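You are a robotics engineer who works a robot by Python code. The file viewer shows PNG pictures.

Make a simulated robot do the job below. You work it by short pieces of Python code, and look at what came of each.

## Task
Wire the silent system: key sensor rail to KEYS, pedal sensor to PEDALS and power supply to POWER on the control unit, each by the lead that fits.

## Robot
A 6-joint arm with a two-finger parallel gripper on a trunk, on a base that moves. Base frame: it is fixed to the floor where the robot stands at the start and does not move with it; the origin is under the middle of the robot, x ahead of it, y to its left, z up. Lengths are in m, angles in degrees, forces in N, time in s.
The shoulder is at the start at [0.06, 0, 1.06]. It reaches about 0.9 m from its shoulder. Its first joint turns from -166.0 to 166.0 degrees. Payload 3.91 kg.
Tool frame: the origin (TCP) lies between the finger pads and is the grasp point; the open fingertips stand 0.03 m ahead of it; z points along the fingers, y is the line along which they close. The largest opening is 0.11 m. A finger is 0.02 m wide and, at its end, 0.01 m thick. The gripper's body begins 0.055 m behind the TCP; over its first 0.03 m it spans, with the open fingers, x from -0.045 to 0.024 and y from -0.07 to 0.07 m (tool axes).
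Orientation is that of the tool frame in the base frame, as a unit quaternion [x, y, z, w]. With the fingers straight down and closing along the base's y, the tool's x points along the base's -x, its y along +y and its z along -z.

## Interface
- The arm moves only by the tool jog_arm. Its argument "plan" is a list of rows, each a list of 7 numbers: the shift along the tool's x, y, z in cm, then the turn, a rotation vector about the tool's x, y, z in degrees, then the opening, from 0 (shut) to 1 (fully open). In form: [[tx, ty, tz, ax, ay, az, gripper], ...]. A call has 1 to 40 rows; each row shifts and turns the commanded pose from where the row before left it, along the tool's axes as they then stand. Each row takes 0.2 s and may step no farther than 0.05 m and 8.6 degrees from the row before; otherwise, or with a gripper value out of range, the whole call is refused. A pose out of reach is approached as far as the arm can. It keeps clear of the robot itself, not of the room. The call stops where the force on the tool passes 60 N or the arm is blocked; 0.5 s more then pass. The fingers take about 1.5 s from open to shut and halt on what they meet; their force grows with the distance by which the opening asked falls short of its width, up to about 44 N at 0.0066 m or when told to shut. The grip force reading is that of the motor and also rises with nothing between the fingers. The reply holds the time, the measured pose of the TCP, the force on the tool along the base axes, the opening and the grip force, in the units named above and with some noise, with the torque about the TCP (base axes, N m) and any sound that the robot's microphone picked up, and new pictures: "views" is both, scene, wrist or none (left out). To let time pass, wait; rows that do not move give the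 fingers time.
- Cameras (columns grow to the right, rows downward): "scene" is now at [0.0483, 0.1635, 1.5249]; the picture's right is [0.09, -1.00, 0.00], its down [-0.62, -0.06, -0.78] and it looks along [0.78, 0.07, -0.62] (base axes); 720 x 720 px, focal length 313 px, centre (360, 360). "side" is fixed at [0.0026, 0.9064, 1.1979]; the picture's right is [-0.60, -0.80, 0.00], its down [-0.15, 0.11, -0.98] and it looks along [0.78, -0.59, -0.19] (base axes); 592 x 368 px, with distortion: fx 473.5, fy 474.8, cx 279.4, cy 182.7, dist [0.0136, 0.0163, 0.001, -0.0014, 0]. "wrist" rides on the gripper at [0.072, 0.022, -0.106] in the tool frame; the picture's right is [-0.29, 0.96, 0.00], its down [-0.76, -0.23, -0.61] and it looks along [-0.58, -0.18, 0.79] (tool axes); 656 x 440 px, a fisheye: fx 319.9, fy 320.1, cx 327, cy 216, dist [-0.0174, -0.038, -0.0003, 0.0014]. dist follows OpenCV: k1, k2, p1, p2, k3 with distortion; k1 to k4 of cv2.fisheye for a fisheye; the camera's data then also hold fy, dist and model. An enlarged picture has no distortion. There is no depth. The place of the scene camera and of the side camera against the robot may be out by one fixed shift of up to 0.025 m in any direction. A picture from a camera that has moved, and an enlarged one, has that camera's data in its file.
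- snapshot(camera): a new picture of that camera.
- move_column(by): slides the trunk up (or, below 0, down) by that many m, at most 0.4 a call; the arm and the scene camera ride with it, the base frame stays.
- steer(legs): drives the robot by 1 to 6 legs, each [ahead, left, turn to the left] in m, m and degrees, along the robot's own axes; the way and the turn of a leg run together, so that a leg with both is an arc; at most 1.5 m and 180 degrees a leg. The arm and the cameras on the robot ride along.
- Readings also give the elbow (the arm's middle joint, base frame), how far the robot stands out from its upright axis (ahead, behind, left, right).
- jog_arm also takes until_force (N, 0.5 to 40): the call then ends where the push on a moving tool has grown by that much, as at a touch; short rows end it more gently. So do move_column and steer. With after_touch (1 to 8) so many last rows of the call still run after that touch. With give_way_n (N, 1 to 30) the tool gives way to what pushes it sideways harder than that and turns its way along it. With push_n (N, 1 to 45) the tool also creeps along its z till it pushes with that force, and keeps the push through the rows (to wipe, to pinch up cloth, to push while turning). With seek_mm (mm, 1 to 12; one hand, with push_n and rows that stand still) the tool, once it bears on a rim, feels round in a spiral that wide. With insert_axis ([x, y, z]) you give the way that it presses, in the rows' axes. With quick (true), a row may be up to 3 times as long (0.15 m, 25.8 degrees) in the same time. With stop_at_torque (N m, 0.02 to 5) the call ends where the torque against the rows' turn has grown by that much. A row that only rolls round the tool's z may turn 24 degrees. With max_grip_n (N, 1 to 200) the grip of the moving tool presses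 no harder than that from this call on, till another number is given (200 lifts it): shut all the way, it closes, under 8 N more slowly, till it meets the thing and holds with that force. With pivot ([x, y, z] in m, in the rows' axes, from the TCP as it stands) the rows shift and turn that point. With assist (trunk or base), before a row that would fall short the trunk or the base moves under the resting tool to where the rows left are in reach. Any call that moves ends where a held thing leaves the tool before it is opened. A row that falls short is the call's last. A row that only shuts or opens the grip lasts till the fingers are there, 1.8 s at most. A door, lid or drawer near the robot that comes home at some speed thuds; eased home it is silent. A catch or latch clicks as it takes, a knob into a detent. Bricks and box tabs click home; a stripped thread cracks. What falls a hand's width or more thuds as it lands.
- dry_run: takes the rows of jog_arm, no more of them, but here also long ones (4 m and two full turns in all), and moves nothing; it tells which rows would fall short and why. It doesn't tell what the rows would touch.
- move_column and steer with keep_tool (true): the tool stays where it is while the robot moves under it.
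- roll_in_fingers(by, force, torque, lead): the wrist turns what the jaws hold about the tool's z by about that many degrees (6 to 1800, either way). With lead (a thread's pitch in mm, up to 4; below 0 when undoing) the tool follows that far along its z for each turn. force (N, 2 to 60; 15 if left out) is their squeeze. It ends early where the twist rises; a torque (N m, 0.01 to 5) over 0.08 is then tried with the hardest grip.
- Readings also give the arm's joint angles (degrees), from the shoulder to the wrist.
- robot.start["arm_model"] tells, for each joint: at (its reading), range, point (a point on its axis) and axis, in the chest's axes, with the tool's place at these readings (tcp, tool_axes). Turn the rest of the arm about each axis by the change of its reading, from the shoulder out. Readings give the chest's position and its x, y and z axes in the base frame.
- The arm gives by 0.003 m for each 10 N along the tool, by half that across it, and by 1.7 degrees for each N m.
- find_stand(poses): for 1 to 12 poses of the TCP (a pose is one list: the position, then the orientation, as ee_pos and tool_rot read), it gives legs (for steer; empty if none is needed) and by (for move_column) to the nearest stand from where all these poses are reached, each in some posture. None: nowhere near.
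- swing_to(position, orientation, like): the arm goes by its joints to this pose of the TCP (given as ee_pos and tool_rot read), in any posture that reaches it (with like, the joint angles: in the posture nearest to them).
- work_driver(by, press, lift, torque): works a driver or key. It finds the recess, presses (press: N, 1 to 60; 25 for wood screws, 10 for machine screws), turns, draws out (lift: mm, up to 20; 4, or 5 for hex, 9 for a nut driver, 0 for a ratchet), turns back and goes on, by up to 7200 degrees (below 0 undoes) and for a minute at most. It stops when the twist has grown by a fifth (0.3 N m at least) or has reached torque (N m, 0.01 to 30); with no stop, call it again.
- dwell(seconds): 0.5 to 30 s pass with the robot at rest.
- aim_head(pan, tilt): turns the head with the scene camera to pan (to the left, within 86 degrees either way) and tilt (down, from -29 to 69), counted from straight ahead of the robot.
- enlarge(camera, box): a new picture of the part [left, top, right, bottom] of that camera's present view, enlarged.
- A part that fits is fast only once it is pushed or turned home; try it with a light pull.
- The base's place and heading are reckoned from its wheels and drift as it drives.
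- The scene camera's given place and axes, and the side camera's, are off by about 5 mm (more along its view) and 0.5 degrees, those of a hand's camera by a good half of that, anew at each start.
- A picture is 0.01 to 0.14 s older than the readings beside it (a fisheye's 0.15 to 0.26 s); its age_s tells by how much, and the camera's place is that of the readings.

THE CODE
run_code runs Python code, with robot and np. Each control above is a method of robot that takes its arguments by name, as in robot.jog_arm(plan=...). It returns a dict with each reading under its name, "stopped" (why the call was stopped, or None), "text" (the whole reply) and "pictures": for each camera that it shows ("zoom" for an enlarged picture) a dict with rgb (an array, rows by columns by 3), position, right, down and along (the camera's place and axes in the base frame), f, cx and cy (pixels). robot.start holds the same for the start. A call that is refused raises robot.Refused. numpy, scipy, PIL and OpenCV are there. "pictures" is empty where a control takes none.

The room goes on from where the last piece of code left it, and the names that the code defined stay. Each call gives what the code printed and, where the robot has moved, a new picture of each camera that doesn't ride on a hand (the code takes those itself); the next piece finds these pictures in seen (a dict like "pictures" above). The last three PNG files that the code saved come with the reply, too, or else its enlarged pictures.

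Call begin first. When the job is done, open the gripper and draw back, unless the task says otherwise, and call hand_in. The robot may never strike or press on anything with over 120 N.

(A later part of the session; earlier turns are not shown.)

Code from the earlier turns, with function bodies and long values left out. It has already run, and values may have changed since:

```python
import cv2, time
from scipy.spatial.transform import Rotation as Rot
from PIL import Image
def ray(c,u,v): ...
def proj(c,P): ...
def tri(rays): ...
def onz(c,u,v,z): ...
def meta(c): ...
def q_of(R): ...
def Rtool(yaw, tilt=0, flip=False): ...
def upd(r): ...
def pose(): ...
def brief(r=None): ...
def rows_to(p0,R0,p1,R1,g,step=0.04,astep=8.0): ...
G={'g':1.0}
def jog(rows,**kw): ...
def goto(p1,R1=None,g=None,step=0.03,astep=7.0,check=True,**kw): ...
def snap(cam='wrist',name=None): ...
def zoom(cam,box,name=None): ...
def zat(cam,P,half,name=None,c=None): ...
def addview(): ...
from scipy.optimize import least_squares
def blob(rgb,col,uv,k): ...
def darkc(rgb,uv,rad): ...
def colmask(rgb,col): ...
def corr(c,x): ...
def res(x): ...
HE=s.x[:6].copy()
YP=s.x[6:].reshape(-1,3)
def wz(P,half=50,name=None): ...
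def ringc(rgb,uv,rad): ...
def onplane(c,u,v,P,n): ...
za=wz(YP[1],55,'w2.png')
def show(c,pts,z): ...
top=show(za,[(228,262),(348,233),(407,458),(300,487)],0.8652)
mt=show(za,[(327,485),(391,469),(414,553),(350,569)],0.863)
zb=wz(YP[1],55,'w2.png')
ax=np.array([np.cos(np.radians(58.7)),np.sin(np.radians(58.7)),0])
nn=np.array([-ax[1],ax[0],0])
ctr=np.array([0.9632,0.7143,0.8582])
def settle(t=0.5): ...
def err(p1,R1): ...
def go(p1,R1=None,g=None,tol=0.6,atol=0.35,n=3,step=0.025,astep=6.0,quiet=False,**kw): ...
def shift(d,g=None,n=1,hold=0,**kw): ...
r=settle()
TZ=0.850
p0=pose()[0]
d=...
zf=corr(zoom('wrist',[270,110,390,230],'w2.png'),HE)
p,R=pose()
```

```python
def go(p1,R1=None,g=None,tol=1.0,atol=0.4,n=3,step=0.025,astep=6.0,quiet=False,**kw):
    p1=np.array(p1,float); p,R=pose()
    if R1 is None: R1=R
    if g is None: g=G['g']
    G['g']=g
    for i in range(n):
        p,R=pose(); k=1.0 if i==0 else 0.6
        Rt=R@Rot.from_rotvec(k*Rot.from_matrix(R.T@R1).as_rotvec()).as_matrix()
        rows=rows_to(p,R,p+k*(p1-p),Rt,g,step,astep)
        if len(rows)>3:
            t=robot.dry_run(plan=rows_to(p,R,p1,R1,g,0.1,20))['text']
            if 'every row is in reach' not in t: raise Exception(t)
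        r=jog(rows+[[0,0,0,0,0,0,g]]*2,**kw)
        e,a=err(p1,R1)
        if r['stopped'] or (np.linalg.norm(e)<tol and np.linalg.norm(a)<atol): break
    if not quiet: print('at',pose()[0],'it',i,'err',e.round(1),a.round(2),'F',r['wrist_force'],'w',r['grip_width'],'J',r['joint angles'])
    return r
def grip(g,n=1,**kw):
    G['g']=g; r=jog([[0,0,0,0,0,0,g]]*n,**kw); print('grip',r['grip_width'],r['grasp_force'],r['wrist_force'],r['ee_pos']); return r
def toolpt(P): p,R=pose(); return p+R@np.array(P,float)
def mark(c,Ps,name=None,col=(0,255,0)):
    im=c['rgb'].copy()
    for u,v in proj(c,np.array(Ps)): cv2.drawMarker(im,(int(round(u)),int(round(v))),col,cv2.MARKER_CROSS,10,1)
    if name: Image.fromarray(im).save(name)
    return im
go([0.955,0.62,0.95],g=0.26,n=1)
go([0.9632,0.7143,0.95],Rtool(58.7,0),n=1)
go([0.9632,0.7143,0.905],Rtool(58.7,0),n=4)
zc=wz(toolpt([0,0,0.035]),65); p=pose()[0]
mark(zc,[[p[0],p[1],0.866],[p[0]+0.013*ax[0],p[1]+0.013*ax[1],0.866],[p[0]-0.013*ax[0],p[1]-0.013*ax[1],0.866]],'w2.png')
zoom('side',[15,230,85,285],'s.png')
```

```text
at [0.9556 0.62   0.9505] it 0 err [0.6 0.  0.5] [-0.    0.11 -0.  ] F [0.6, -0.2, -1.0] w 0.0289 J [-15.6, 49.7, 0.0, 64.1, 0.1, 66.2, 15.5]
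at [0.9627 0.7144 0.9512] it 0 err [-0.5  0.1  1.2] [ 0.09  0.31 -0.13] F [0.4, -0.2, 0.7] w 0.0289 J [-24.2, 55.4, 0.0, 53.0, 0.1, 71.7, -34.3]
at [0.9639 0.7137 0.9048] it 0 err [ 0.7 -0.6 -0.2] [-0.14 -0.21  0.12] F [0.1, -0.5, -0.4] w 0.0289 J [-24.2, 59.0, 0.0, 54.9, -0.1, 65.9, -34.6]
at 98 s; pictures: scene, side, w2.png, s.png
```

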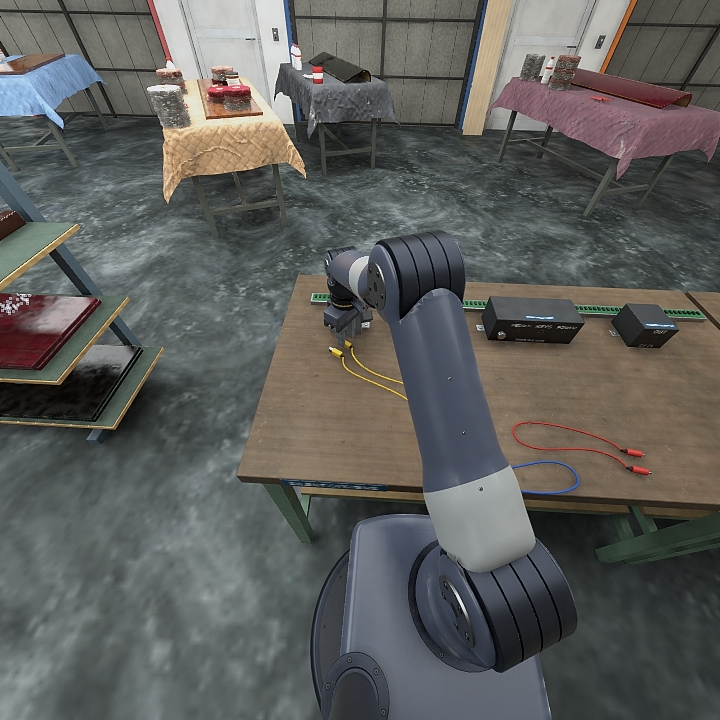

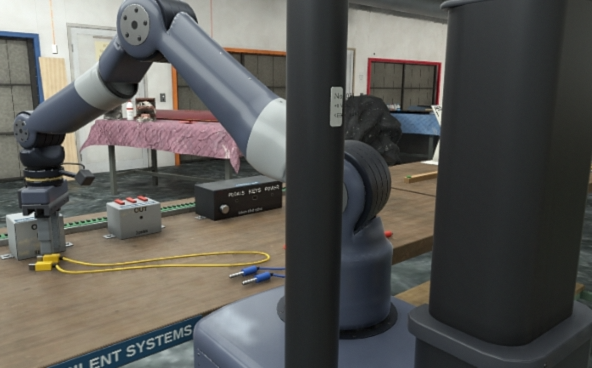

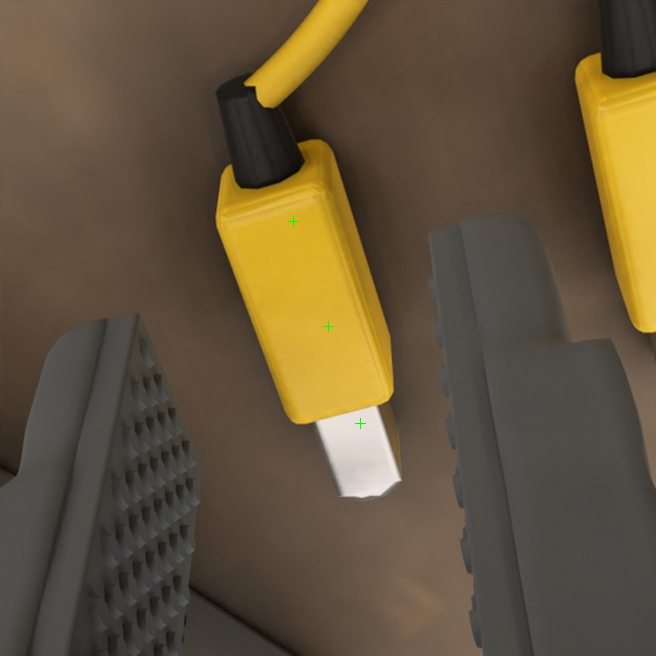

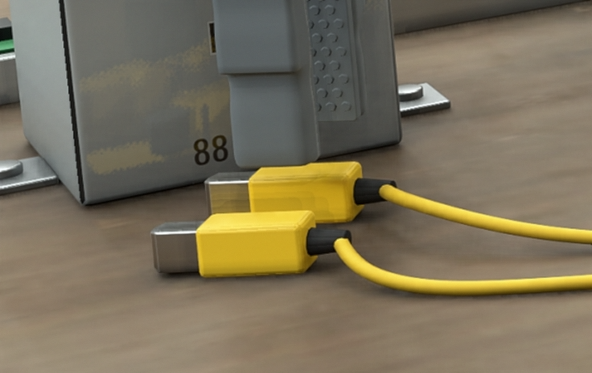

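```python
top=show(zc,[(219,222),(333,190),(392,402),(288,420)],0.865); c2=top.mean(0); d=(top[3]-top[0])+(top[2]-top[1]); print(c2,np.degrees(np.arctan2(d[1],d[0])))
go([c2[0],c2[1],0.8895],Rtool(58.7,0),step=0.005,tol=0.9,n=4)
r=grip(0.0,max_grip_n=15); r=grip(0.0,n=3)
zd=wz(toolpt([0,0,0.032]),65,'w1.png')
go(pose()[0]+[0,0,0.03],step=0.008,n=1)
zd2=wz(toolpt([0,0,0.032]),65,'w2.png')
zoom('side',[15,215,85,275],'s.png')
```

```text
[0.9645 0.7114 0.865 ] 57.704832717017716
at [0.965  0.7114 0.8904] it 3 err [ 0.5 -0.   0.9] [ 0.24  0.27 -0.13] F [-0.2, 0.1, -0.1] w 0.0289 J [-23.8, 60.4, 0.0, 54.6, 0.5, 65.1, -34.9]
grip 0.0126 13.3 [-0.2, 0.2, -0.1] [0.9656, 0.7136, 0.8908]
grip 0.0126 13.0 [-0.5, -0.1, 0.7] [0.9656, 0.7137, 0.8908]
at [0.9627 0.7125 0.9208] it 0 err [-2.9 -1.2 -0. ] [0. 0. 0.] F [0.0, -0.4, -0.1] w 0.0121 J [-24.0, 57.7, 0.0, 54.2, 0.1, 68.2, -34.6]
at 105 s; pictures: scene, side, w1.png, w2.png, s.png
```

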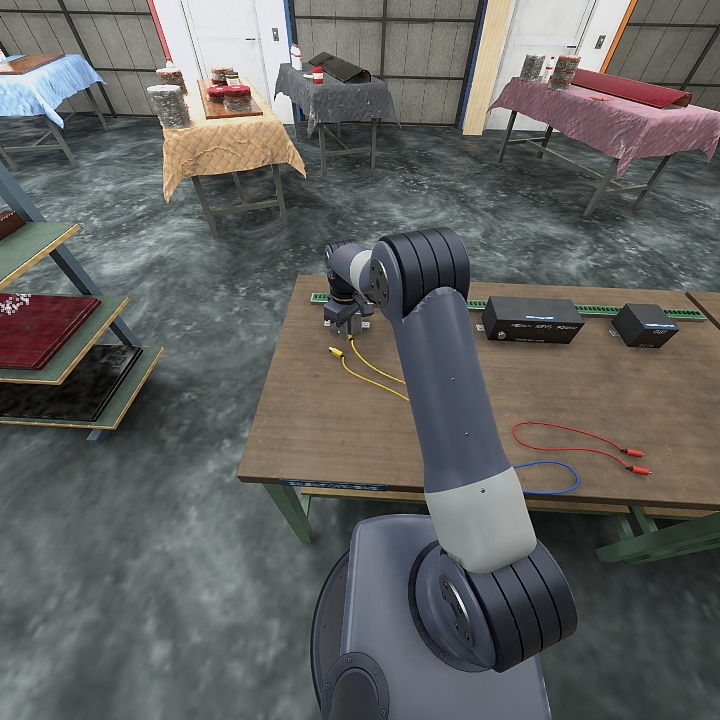

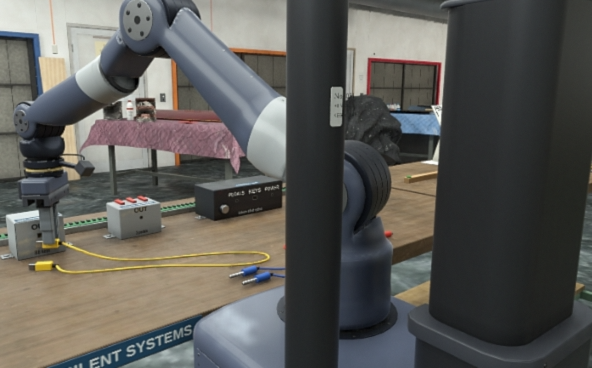

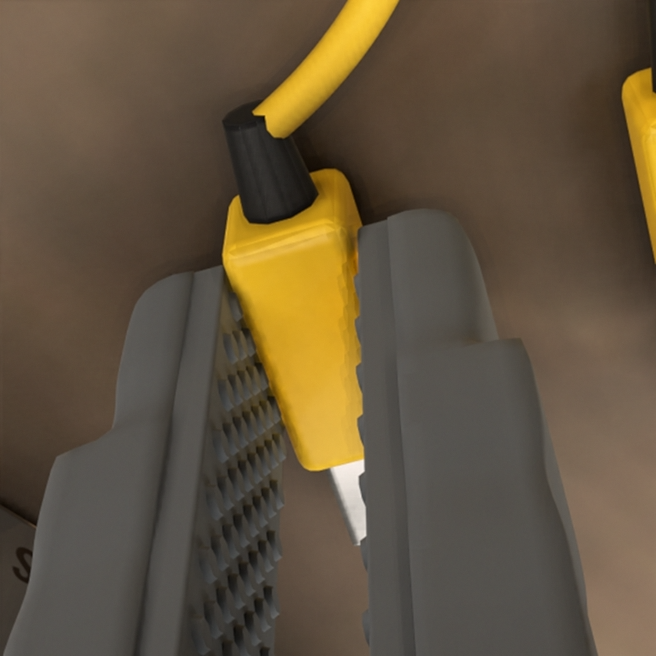

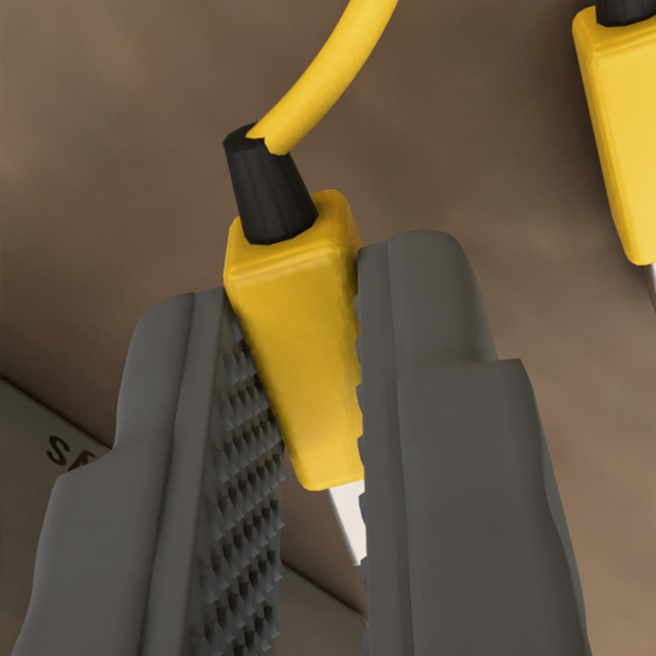

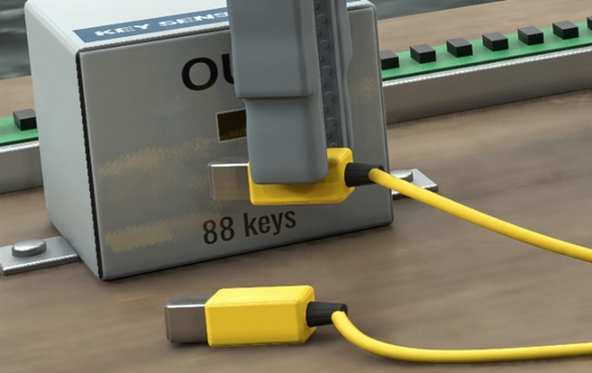

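```python
go([0.95,0.68,0.97],Rtool(20,0),n=1,step=0.015,astep=4)
go([0.945,0.50,0.98],Rtool(0,0),n=1,step=0.015,astep=4)
zoom('side',[0,150,300,330],'s.png')
go([0.93,0.32,0.96],Rtool(0,0),n=1,step=0.015,astep=4)
def Rroll(yaw,phi): return Rot.from_euler('z',yaw,degrees=True).as_matrix()@Rot.from_euler('x',phi,degrees=True).as_matrix()@Rtool(0,0)
for phi in (48,-48):
    R1=Rroll(0,phi); print(phi,R1[:,2]); p,R=pose()
    print(robot.dry_run(plan=rows_to(p,R,np.array([0.92,0.30,0.86])-R1[:,2]*0.04,R1,0,0.1,20))['text'])
zoom('scene',[300,280,620,520],'a.png')
```

```text
at [0.9518 0.6789 0.9687] it 0 err [ 1.8 -1.1 -1.3] [ 0.04 -0.23  0.04] F [0.1, 0.0, 0.2] w 0.0123 J [-21.5, 50.3, 0.0, 59.3, 0.0, 70.1, 1.4]
at [0.9445 0.5012 0.9795] it 0 err [-0.5  1.2 -0.5] [-0.11  0.23 -0.11] F [-0.8, -0.2, -0.6] w 0.0123 J [-3.4, 43.1, 0.0, 70.3, -0.1, 66.8, 3.5]
at [0.9297 0.3174 0.9585] it 0 err [-0.3 -2.6 -1.5] [ 0.11 -0.11  0.  ] F [0.6, 0.2, -0.7] w 0.0123 J [16.8, 45.5, 0.0, 69.9, 0.0, 64.3, -16.8]
48 [ 0.      0.7431 -0.6691]
every row is in reach
-48 [ 0.     -0.7431 -0.6691]
every row is in reach
at 114 s; pictures: scene, side, s.png, a.png
```

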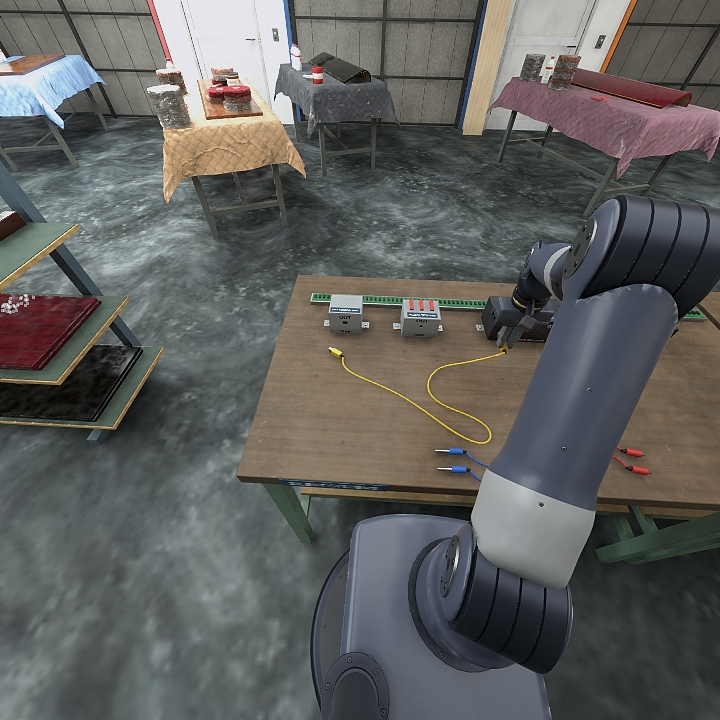

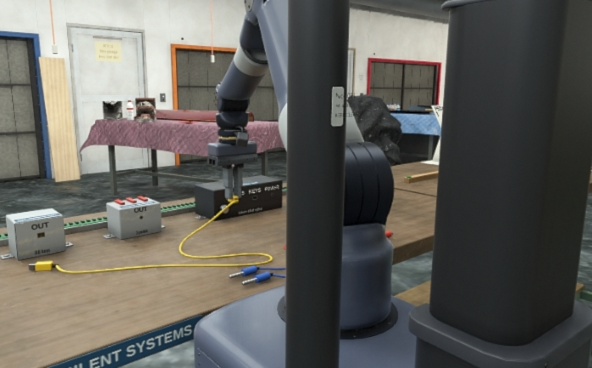

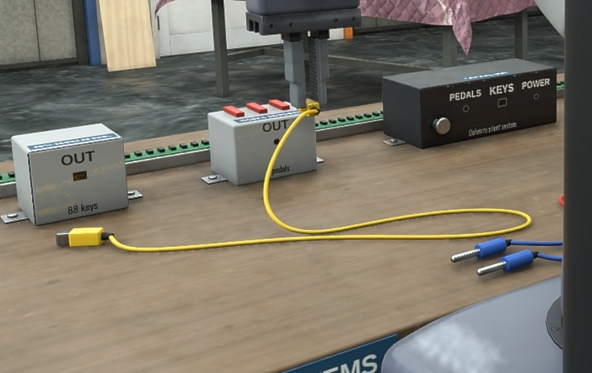

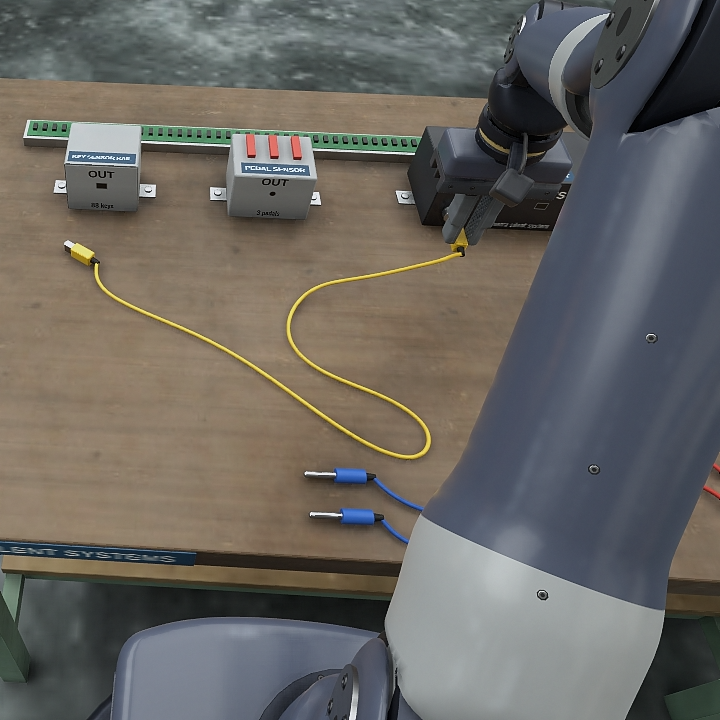

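```python
R1=Rroll(0,-48)
go([0.915,0.32,0.93],R1,n=1,step=0.015,astep=4)
go([0.915,0.32,0.890],R1,n=2,step=0.008,astep=4)
zoom('side',[170,160,290,250],'s0.png')
r=shift([0,0,-0.014],n=20,until_force=2.0); r=settle(); print(r['ee_pos'],r['mean force'],r['grip_width'])
ze=wz(toolpt([0,0,0.032]),65,'w2.png')
zoom('scene',[450,320,530,400],'a.png')
```

```text
at [0.9173 0.3228 0.9334] it 0 err [2.3 2.8 3.4] [-0.05 -0.15 -0.06] F [-0.1, 0.9, 0.8] w 0.0123 J [-0.5, 50.4, 0.0, 81.0, -55.8, 63.9, 33.7]
at [0.9146 0.3184 0.8882] it 1 err [-0.4 -1.6 -1.8] [ 0.1  -0.15 -0.06] F [0.0, 0.2, 0.2] w 0.0125 J [0.0, 55.4, 0.0, 81.2, -58.2, 60.8, 38.4]
STOPPED stopped in row 11: the force on the tool changed by as much as was asked; the commanded pose now lies on the row's line, as far along as the tool got
[0.9153, 0.3179, 0.8829] [0.33, -0.12, -0.37] 0.0125
at 123 s; pictures: scene, side, s0.png, w2.png, a.png
```

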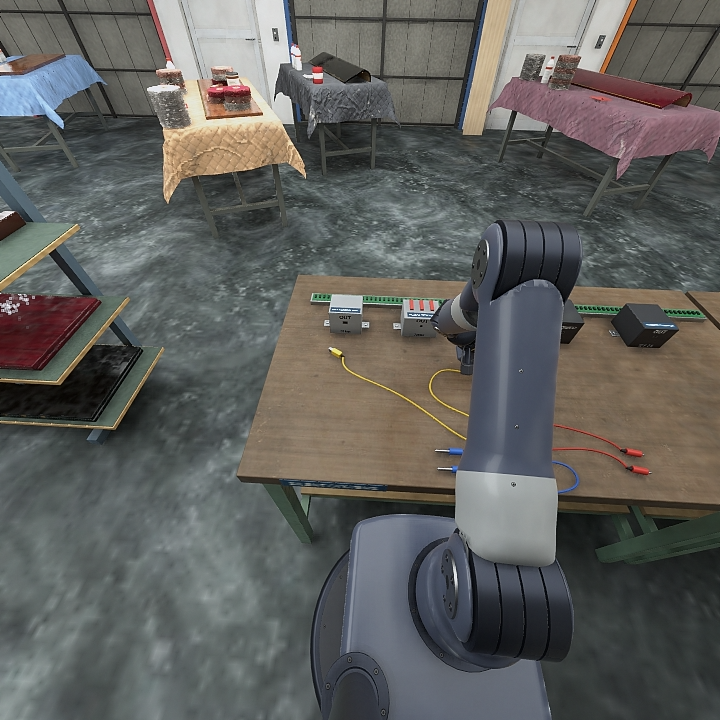

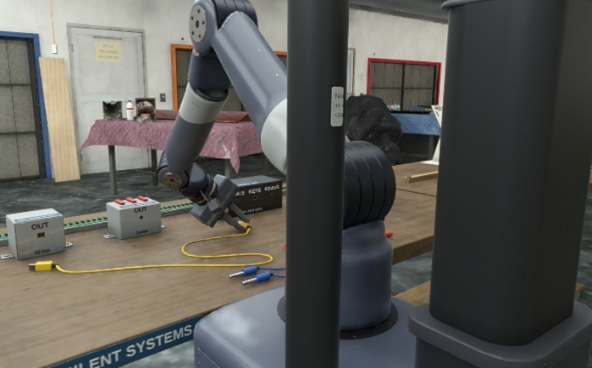

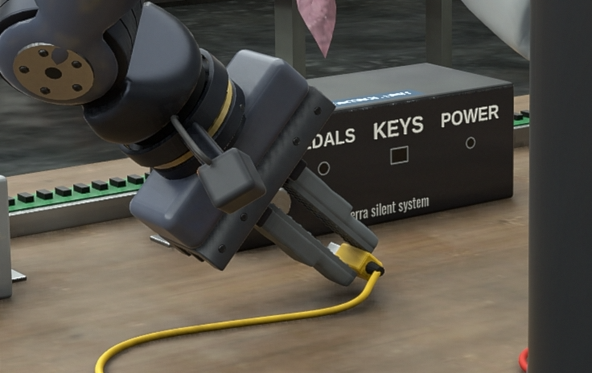

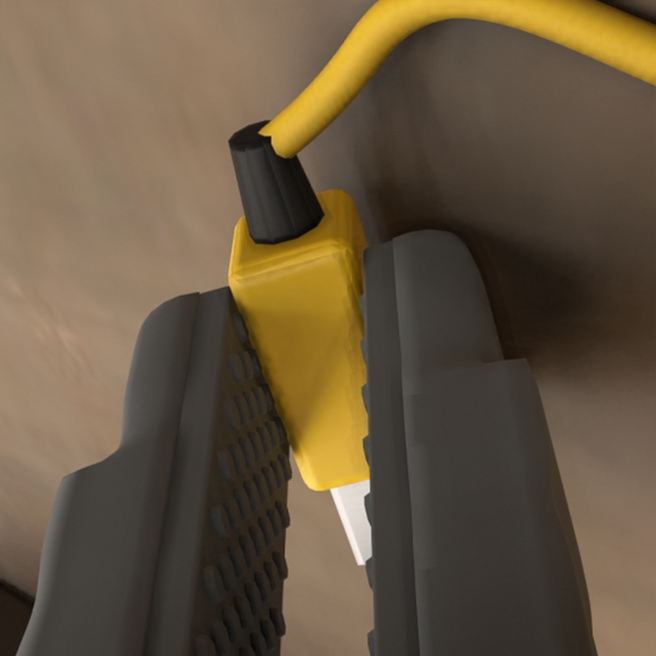

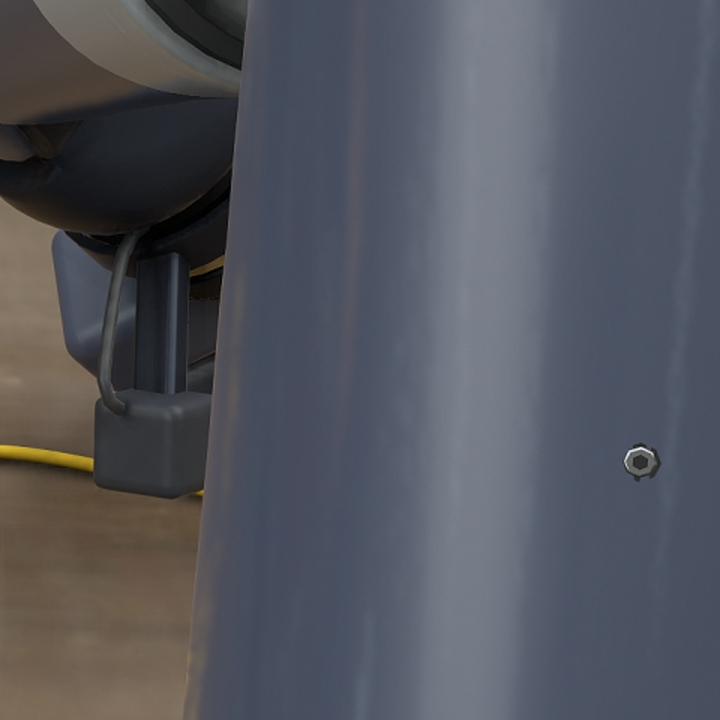

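```python
zoom('side',[222,212,262,242],'s0.png')
p,R=pose()
for P in [(0,0.00625,0.0408),(0,0.01625,0.03),(0,0.0205,0.005),(0,0.07,-0.055)]: print(P,p+R@np.array(P))
```

```text
(0, 0.00625, 0.0408) [0.9154 0.2918 0.8509]
(0, 0.01625, 0.03) [0.9154 0.3065 0.8507]
(0, 0.0205, 0.005) [0.9154 0.3279 0.8643]
(0, 0.07, -0.055) [0.9154 0.4056 0.8678]
at 123 s; pictures: s0.png
```

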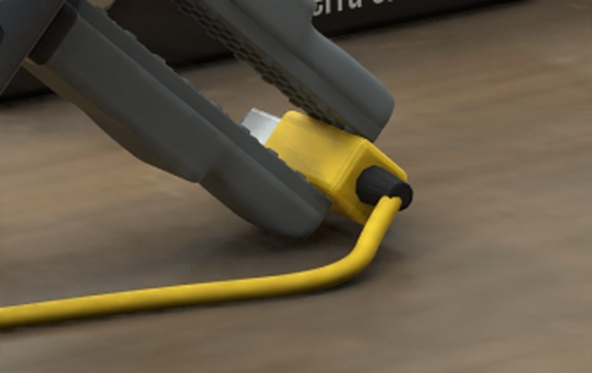

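```python
G['g']=0.15
r=jog([[0,-0.1,0,0,0,0,0.15],[0,0,0,0,0,0,0.15],[0,0,0,0,0,0,0.15]]); print(r['ee_pos'],r['grip_width'],r['wrist_force'])
zoom('side',[222,212,262,242],'s0.png')
r=shift([0,0.022,0.002],n=8,hold=2); print(r['ee_pos'],r['grip_width'],r['wrist_force'],r['stopped'])
zoom('side',[222,212,262,242],'s1.png')
wz(toolpt([0,0,0.04]),75,'w2.png')
```

```text
[0.9151, 0.3177, 0.8828] 0.0158 [0.3, -1.6, 2.2]
[0.9138, 0.3389, 0.8865] 0.0163 [-0.2, 0.5, 0.3] None
at 125 s; pictures: scene, side, s0.png, s1.png, w2.png
```

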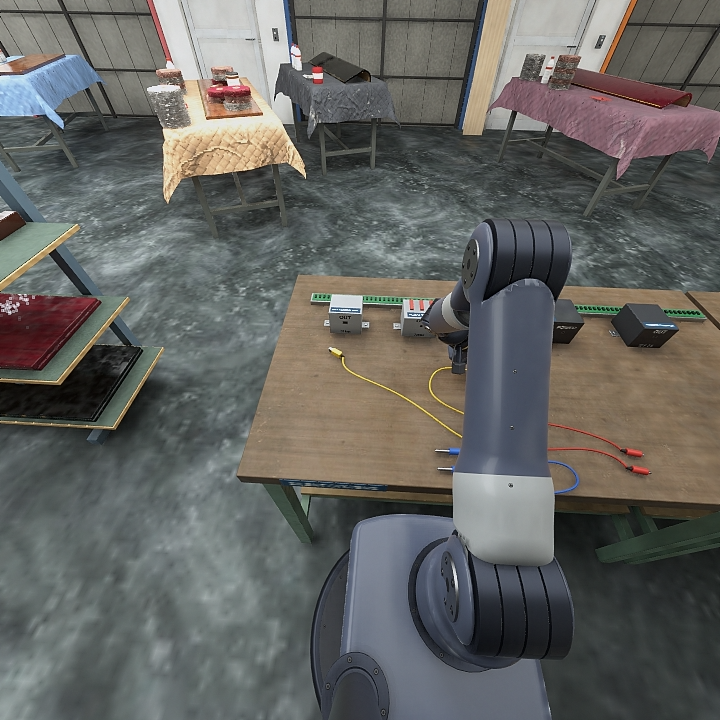

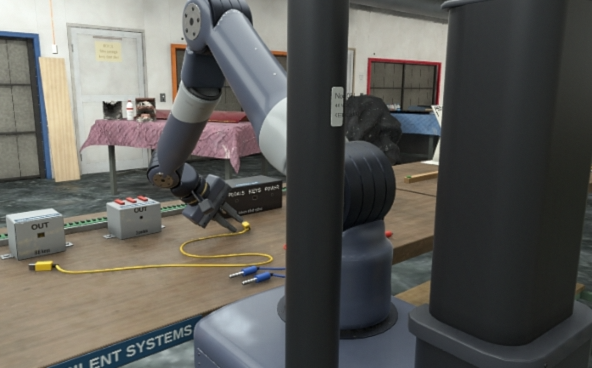

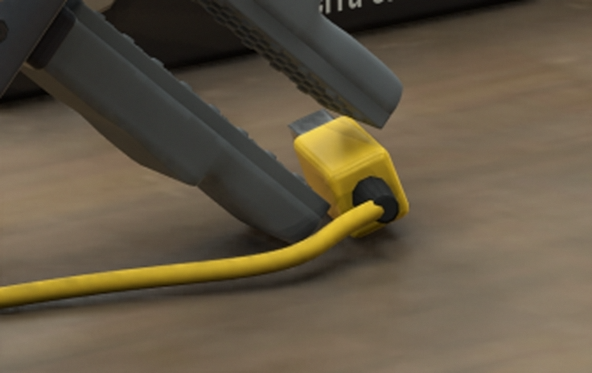

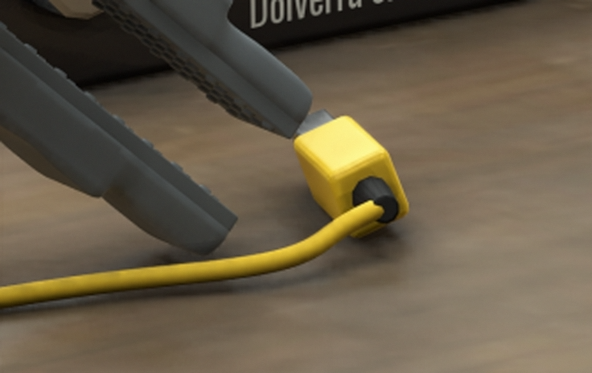

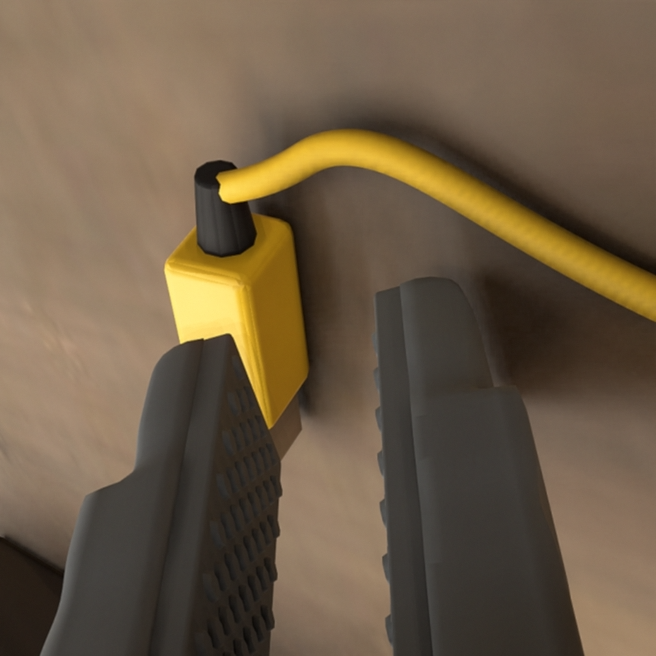

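```python
go(pose()[0]+[0,0.01,0.04],n=1,step=0.015)
go([0.915,0.29,0.93],Rtool(0,0),g=0.35,n=1,step=0.015)
settle()
zg=wz([0.915,0.293,0.86],60,'w2.png'); print(proj(zg,[[0.915,0.293,0.86]]))
zoom('side',[222,212,262,242],'s1.png')
```

```text
at [0.9153 0.3496 0.9266] it 0 err [1.5 0.7 0.1] [0. 0. 0.] F [0.2, -0.5, 1.2] w 0.0163 J [-3.7, 51.1, 0.0, 81.3, -54.8, 65.3, 35.8]
at [0.9133 0.2889 0.9304] it 0 err [-1.7 -1.1  0.4] [-0.11  0.    0.11] F [0.4, -0.5, -0.1] w 0.0382 J [20.1, 47.5, 0.0, 72.4, -0.1, 60.2, -20.1]
[[325.9976 350.6492]]
at 129 s; pictures: scene, side, w2.png, s1.png
```

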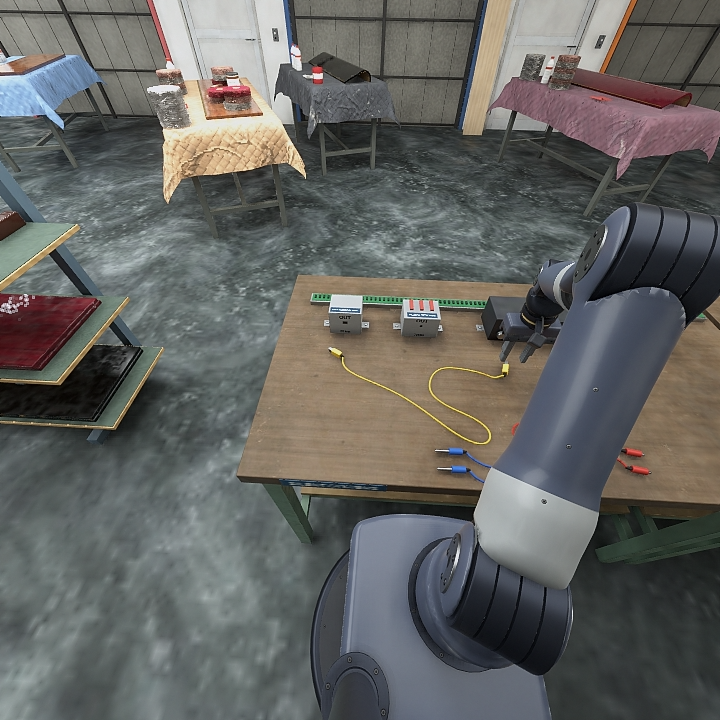

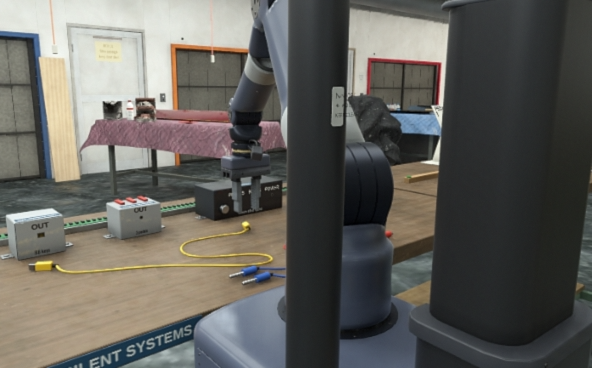

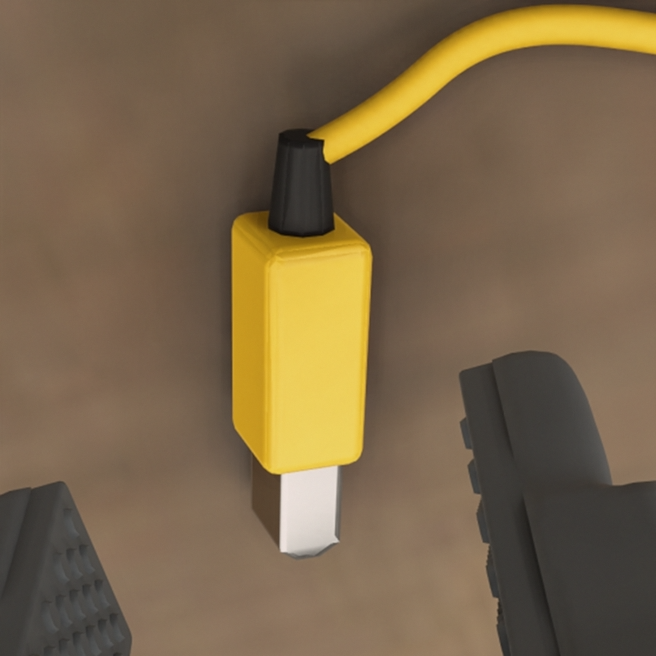

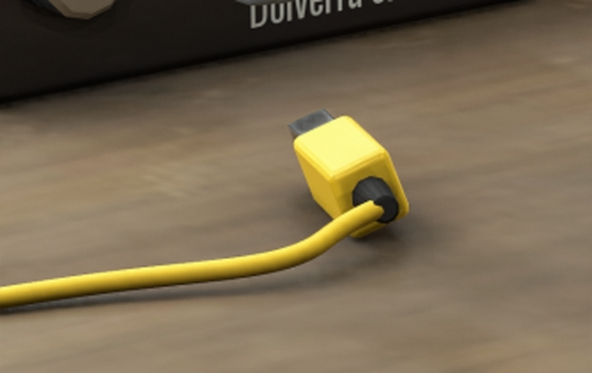

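```python
a=onz(zg,302,222,0.860); b=onz(zg,297,535,0.860); d=b-a; yaw=np.degrees(np.arctan2(d[1],d[0])); print(a,b,yaw)
uv,h=blob(zg['rgb'],'y',(300,340),45); c2=onz(zg,*uv,0.860); print(c2)
def axes(yaw): t=np.radians(yaw); return np.array([np.cos(t),np.sin(t),0]),np.array([-np.sin(t),np.cos(t),0])
ax,nn=axes(yaw)
st=c2-nn*0.028
go([st[0],st[1],0.92],Rtool(yaw,0),g=0.0,n=1)
go([st[0],st[1],0.8945],Rtool(yaw,0),step=0.01,n=4,tol=0.8)
r=shift(nn*0.020,n=8,hold=2,until_force=4); print(r['ee_pos'],r['wrist_force'])
zoom('side',[212,207,262,242],'s0.png')
r=shift(nn*0.014,n=7,hold=2,until_force=4); print(r['ee_pos'],r['wrist_force'])
zoom('side',[212,207,262,242],'s1.png')
wz(toolpt([0,0,0.032]),65,'w2.png')
```

```text
[0.8994 0.2947 0.86  ] [0.9381 0.2825 0.86  ] -17.44398627721122
[0.9135 0.2902 0.86  ]
at [0.9065 0.2634 0.919 ] it 0 err [ 1.4 -0.1 -1. ] [0.36 0.06 0.06] F [-0.1, -0.5, 0.4] w 0.0167 J [23.2, 48.7, 0.0, 72.1, 0.4, 59.2, -6.0]
at [0.9055 0.2636 0.8961] it 3 err [0.4 0.1 1.6] [0.39 0.29 0.06] F [-0.4, -0.1, 0.1] w 0.0001 J [23.2, 50.8, 0.0, 73.1, 0.3, 56.4, -5.9]
STOPPED stopped in row 9: the force on the tool changed by as much as was asked; the commanded pose now lies on the row's line, as far along as the tool got
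[0.9101, 0.2802, 0.8975] [-1.0, -0.4, 1.0]
[0.9156, 0.2943, 0.8965] [0.0, -0.3, 1.0]
at 139 s; pictures: scene, side, s0.png, s1.png, w2.png
```

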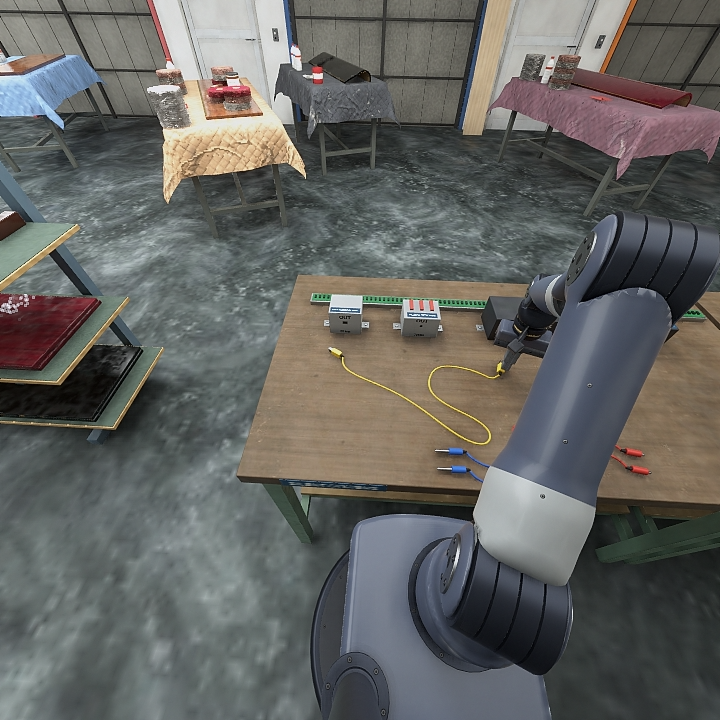

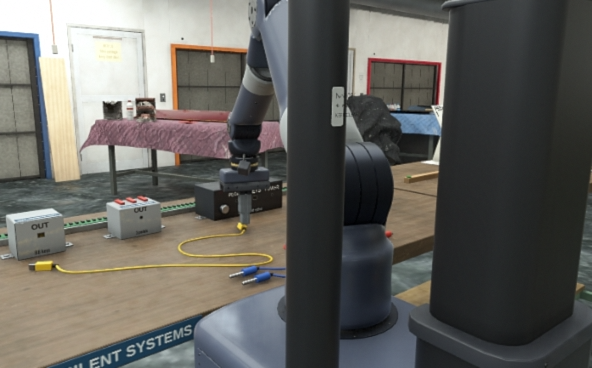

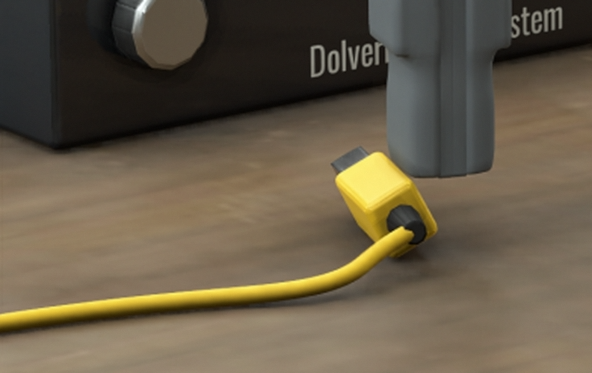

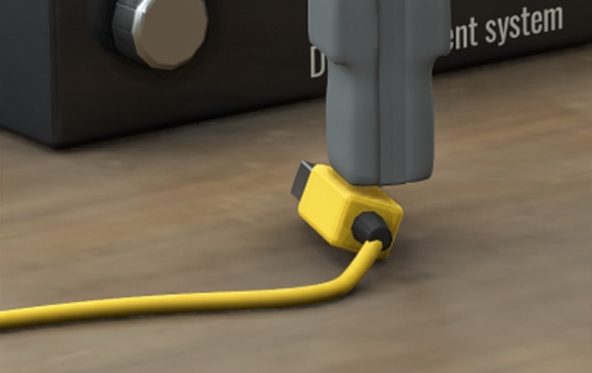

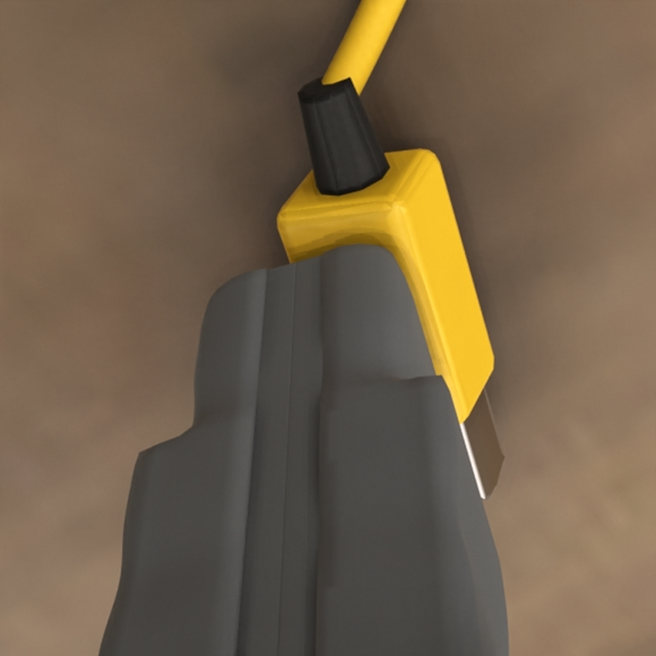

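```python
r=shift(nn*0.005+np.array([0,0,-0.003]),n=5,hold=1,until_force=5); print(r['ee_pos'],r['wrist_force'])
zoom('side',[212,207,262,242],'s0.png')
r=shift([0,0,-0.005],n=8,until_force=3); print(r['ee_pos'],r['wrist_force'])
go(pose()[0]+[0,0,0.03],n=1,step=0.01); grip(0.35,n=2); settle()
zoom('side',[212,207,262,242],'s1.png')
zg=wz(toolpt([0,0,0.062]),60,'w2.png')
```

```text
[0.9161, 0.2978, 0.8953] [-0.2, 0.3, 0.7]
STOPPED stopped in row 7: the force on the tool changed by as much as was asked; the commanded pose now lies on the row's line, as far along as the tool got
[0.9152, 0.3003, 0.8934] [0.6, -0.1, 1.6]
at [0.9167 0.2982 0.9225] it 0 err [ 1.5 -2.1 -0.9] [-0.11  0.02  0.  ] F [-0.3, -0.1, -0.7] w 0.0001 J [19.2, 47.8, 0.0, 72.8, 0.3, 59.5, -1.9]
grip 0.0381 0.0 [0.4, 0.1, 0.3] [0.9166, 0.2981, 0.9228]
at 145 s; pictures: scene, side, s0.png, s1.png, w2.png
```

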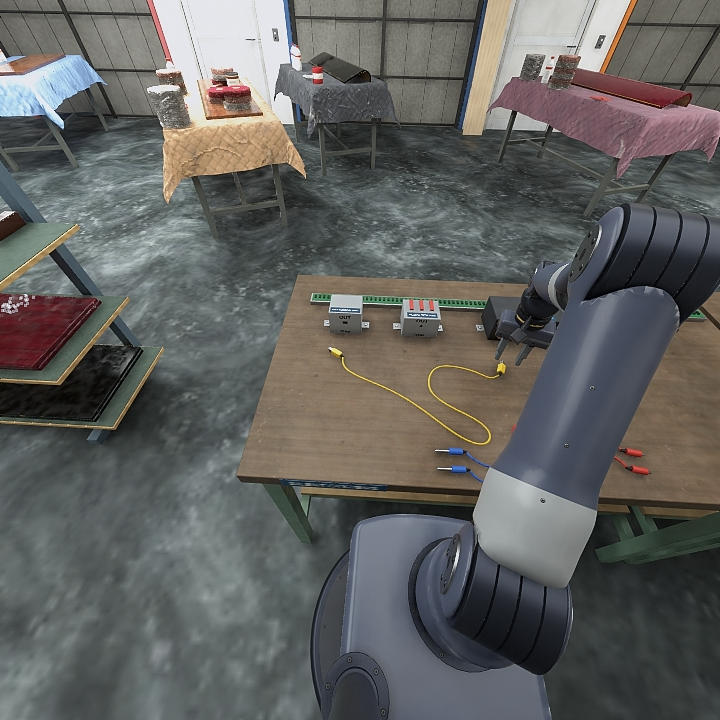

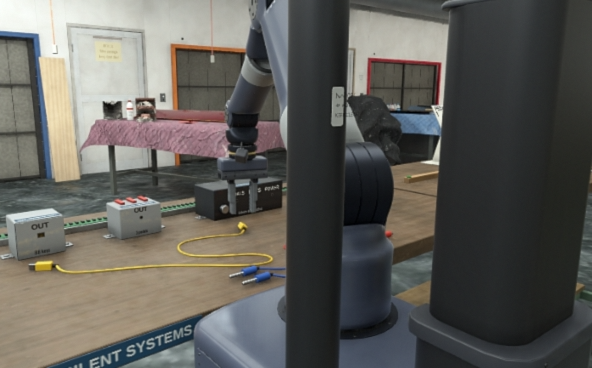

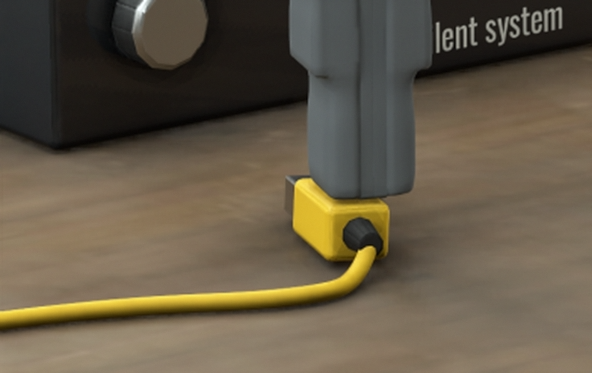

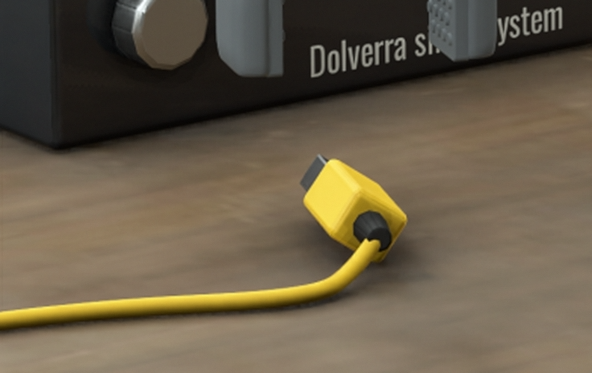

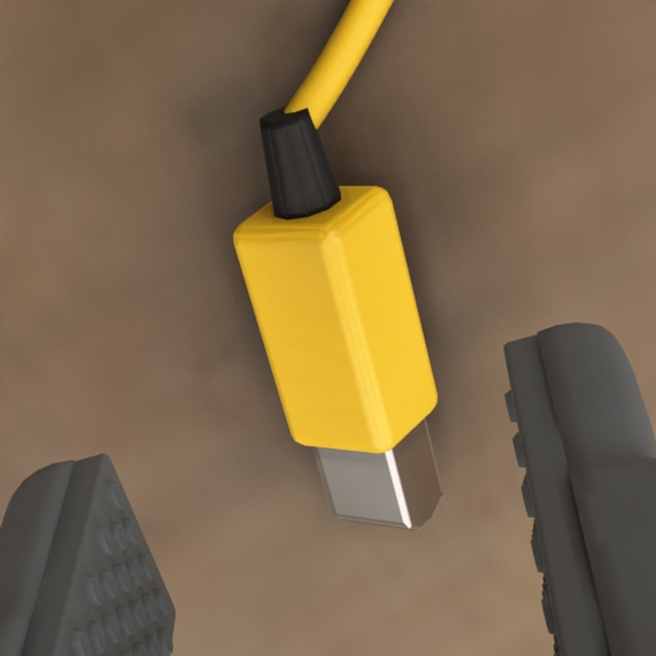

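```python
DIRS=np.stack([np.cos(np.arange(48)*np.pi/24),np.sin(np.arange(48)*np.pi/24)],1)
CS=np.array([[i,j,k] for i in(-1,1) for j in(-1,1) for k in(-1,1)],float)
def pj(c,P):
    Q=np.atleast_2d(P)-c['position']; z=Q@c['along']
    return np.stack([c['cx']+c['f']*(Q@c['right'])/z,c['cy']+c['f']*(Q@c['down'])/z],1),z
def boxsup(c,ctr,R,dims,r):
    P=ctr+(CS*(np.array(dims)/2-r))@R.T; uv,z=pj(c,P)
    return ((uv@DIRS.T)+(c['f']*r/z)[:,None]).max(0)
def Rp(yaw,roll,pitch=0): return Rot.from_euler('ZYX',[yaw,pitch,roll],degrees=True).as_matrix()
def hsup(h): return (h@DIRS.T).max(0)+0.5
ds=[(za,(320,340)),(zb,(340,340)),(zc,(300,290))]
hs=[hsup(blob(c['rgb'],'y',uv,55)[1]) for c,uv in ds]
def f(x):
    o=[]
    for i,(c,uv) in enumerate(ds):
        e=boxsup(c,x[5+2*i:7+2*i].tolist()+np.zeros(2) if False else np.array([x[5+2*i],x[6+2*i],TZ+x[2]/2]),Rp(x[4],0),x[:3],x[3])-hs[i]; o.append(e)
    return np.concatenate(o)
s=least_squares(f,[0.027,0.0125,0.016,0.0015,58]+[0.9635,0.713]*3,x_scale=[.001]*4+[1]+[.001]*6,loss='soft_l1'); print(s.x,s.fun.std())
YD=s.x[:3].copy(); YR=s.x[3]
def fity(c,uv,yaw0,roll0,k=55):
    h=hsup(blob(c['rgb'],'y',uv,k)[1])
    def ctr(x):
        R=Rp(x[2],x[3]); return np.array([x[0],x[1],TZ+np.abs(R[2])@(YD/2-YR)+YR]),R
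    p0=onz(c,*uv,TZ+0.008)
    s=least_squares(lambda x:boxsup(c,*ctr(x),YD,YR)-h,[p0[0],p0[1],yaw0,roll0],x_scale=[.001,.001,1,1],loss='soft_l1')
    print('fit',ctr(s.x)[0],'yaw',round(s.x[2],1),'roll',round(s.x[3],1),'rms',round(s.fun.std(),2)); return ctr(s.x)[0],s.x[2],s.x[3]
for r0 in (-30,-48,-65): c2,yaw,roll=fity(zg,(335,320),-15,r0)
```

```text
[ 0.027   0.0136  0.0153  0.0031 60.0907  0.964   0.7144  0.963   0.7159
  0.9656  0.7123] 2.772034762299299
fit [0.9155 0.3007 0.8587] yaw -19.2 roll -57.9 rms 3.24
fit [0.9155 0.3007 0.8587] yaw -19.2 roll -57.9 rms 3.24
fit [0.9155 0.3007 0.8587] yaw -19.2 roll -57.9 rms 3.24
at 145 s; pictures: none, as the robot has not moved
```

```python
def blob2(rgb,col,uv):
    m=cv2.morphologyEx(colmask(rgb,col),cv2.MORPH_OPEN,np.ones((3,3),np.uint8))
    n,l=cv2.connectedComponents(m); i=l[int(uv[1]),int(uv[0])]
    if i==0:
        ys,xs=np.nonzero(m); j=np.argmin((xs-uv[0])**2+(ys-uv[1])**2); i=l[ys[j],xs[j]]
    return cv2.convexHull(cv2.findNonZero((l==i).astype(np.uint8)))[:,0]
hs=[hsup(blob2(c['rgb'],'y',uv)) for c,uv in ds]
s=least_squares(f,[0.027,0.0125,0.016,0.0015,58]+[0.9635,0.713]*3,x_scale=[.001]*4+[1]+[.001]*6,loss='soft_l1'); print(s.x,s.fun.std())
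YD=s.x[:3].copy(); YR=s.x[3]
def drawbox(im,c,ctr,R,dims,col=(0,255,0)):
    uv,_=pj(c,ctr+(CS*np.array(dims)/2)@R.T)
    for i in range(8):
        for j in range(i):
            if np.abs(CS[i]-CS[j]).sum()==2: cv2.line(im,tuple(int(round(a)) for a in uv[i]),tuple(int(round(a)) for a in uv[j]),col,1)
    return im
def fity(c,uv,yaw0,roll0,name=None):
    h=hsup(blob2(c['rgb'],'y',uv))
    def ctr(x):
        R=Rp(x[2],x[3]); return np.array([x[0],x[1],TZ+np.abs(R[2])@(YD/2-YR)+YR]),R
    p0=onz(c,*uv,TZ+0.008)
    s=least_squares(lambda x:boxsup(c,*ctr(x),YD,YR)-h,[p0[0],p0[1],yaw0,roll0],x_scale=[.001,.001,1,1],loss='soft_l1')
    print('fit',ctr(s.x)[0],'yaw',round(s.x[2],1),'roll',round(s.x[3],1),'rms',round(s.fun.std(),2))
    if name: Image.fromarray(drawbox(c['rgb'].copy(),c,*ctr(s.x),YD)).save(name)
    return ctr(s.x)[0],s.x[2],s.x[3]
c2,yaw,roll=fity(zg,(335,320),-15,-50,'w2.png')
```

```text
[ 0.0281  0.0131  0.0147  0.002  59.2275  0.9634  0.7138  0.9634  0.7159
  0.9649  0.7116] 0.6664811890063959
fit [0.9151 0.3007 0.8588] yaw -19.7 roll -55.5 rms 2.32
at 145 s; pictures: w2.png
```

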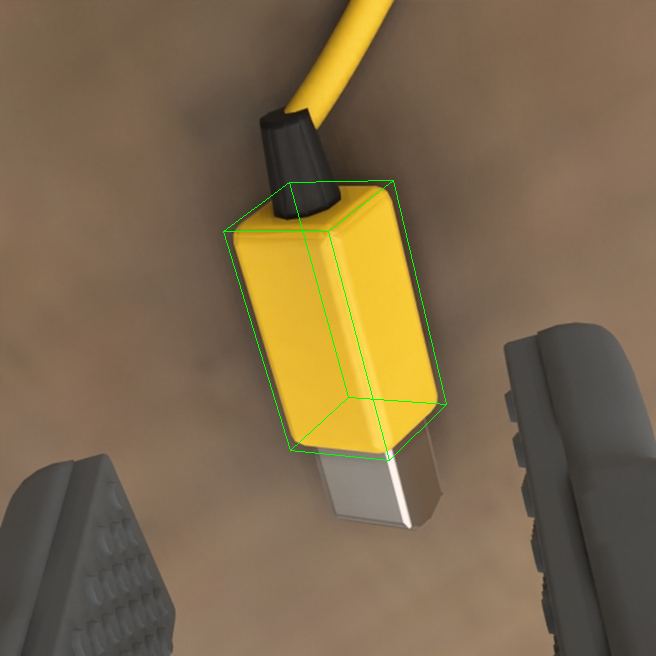

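```python
R1=Rroll(yaw,29); zt=R1[:,2]
T=np.array([c2[0],c2[1],0.8595])-zt*0.002
go(T-zt*0.03-zt*0.03,R1,g=0.21,n=1,step=0.015)
go(T-zt*0.03-zt*0.014,R1,n=3,step=0.008); settle()
zh=wz(toolpt([0,0,0.04]),60); c3,y3,r3=fity(zh,(328,328),yaw,roll,'w2.png')
p,R=pose(); print('plug in tool',R.T@(c3-p))
```

```text
at [0.9046 0.2749 0.9137] it 0 err [-0.3  2.5 -0. ] [-0.22 -0.17 -0.17] F [-0.2, -0.5, 0.8] w 0.0229 J [32.7, 52.3, 0.0, 71.5, 31.0, 66.3, -28.1]
at [0.9065 0.2795 0.8992] it 2 err [-1.  -0.2 -0.5] [-0.2  -0.03 -0.25] F [-0.4, 0.3, -0.5] w 0.0229 J [32.1, 53.6, 0.0, 72.0, 31.5, 64.6, -28.5]
fit [0.9163 0.3018 0.8589] yaw -20.3 roll -53.1 rms 5.27
plug in tool [-0.0017  0.0019  0.0471]
at 150 s; pictures: scene, side, w2.png
```

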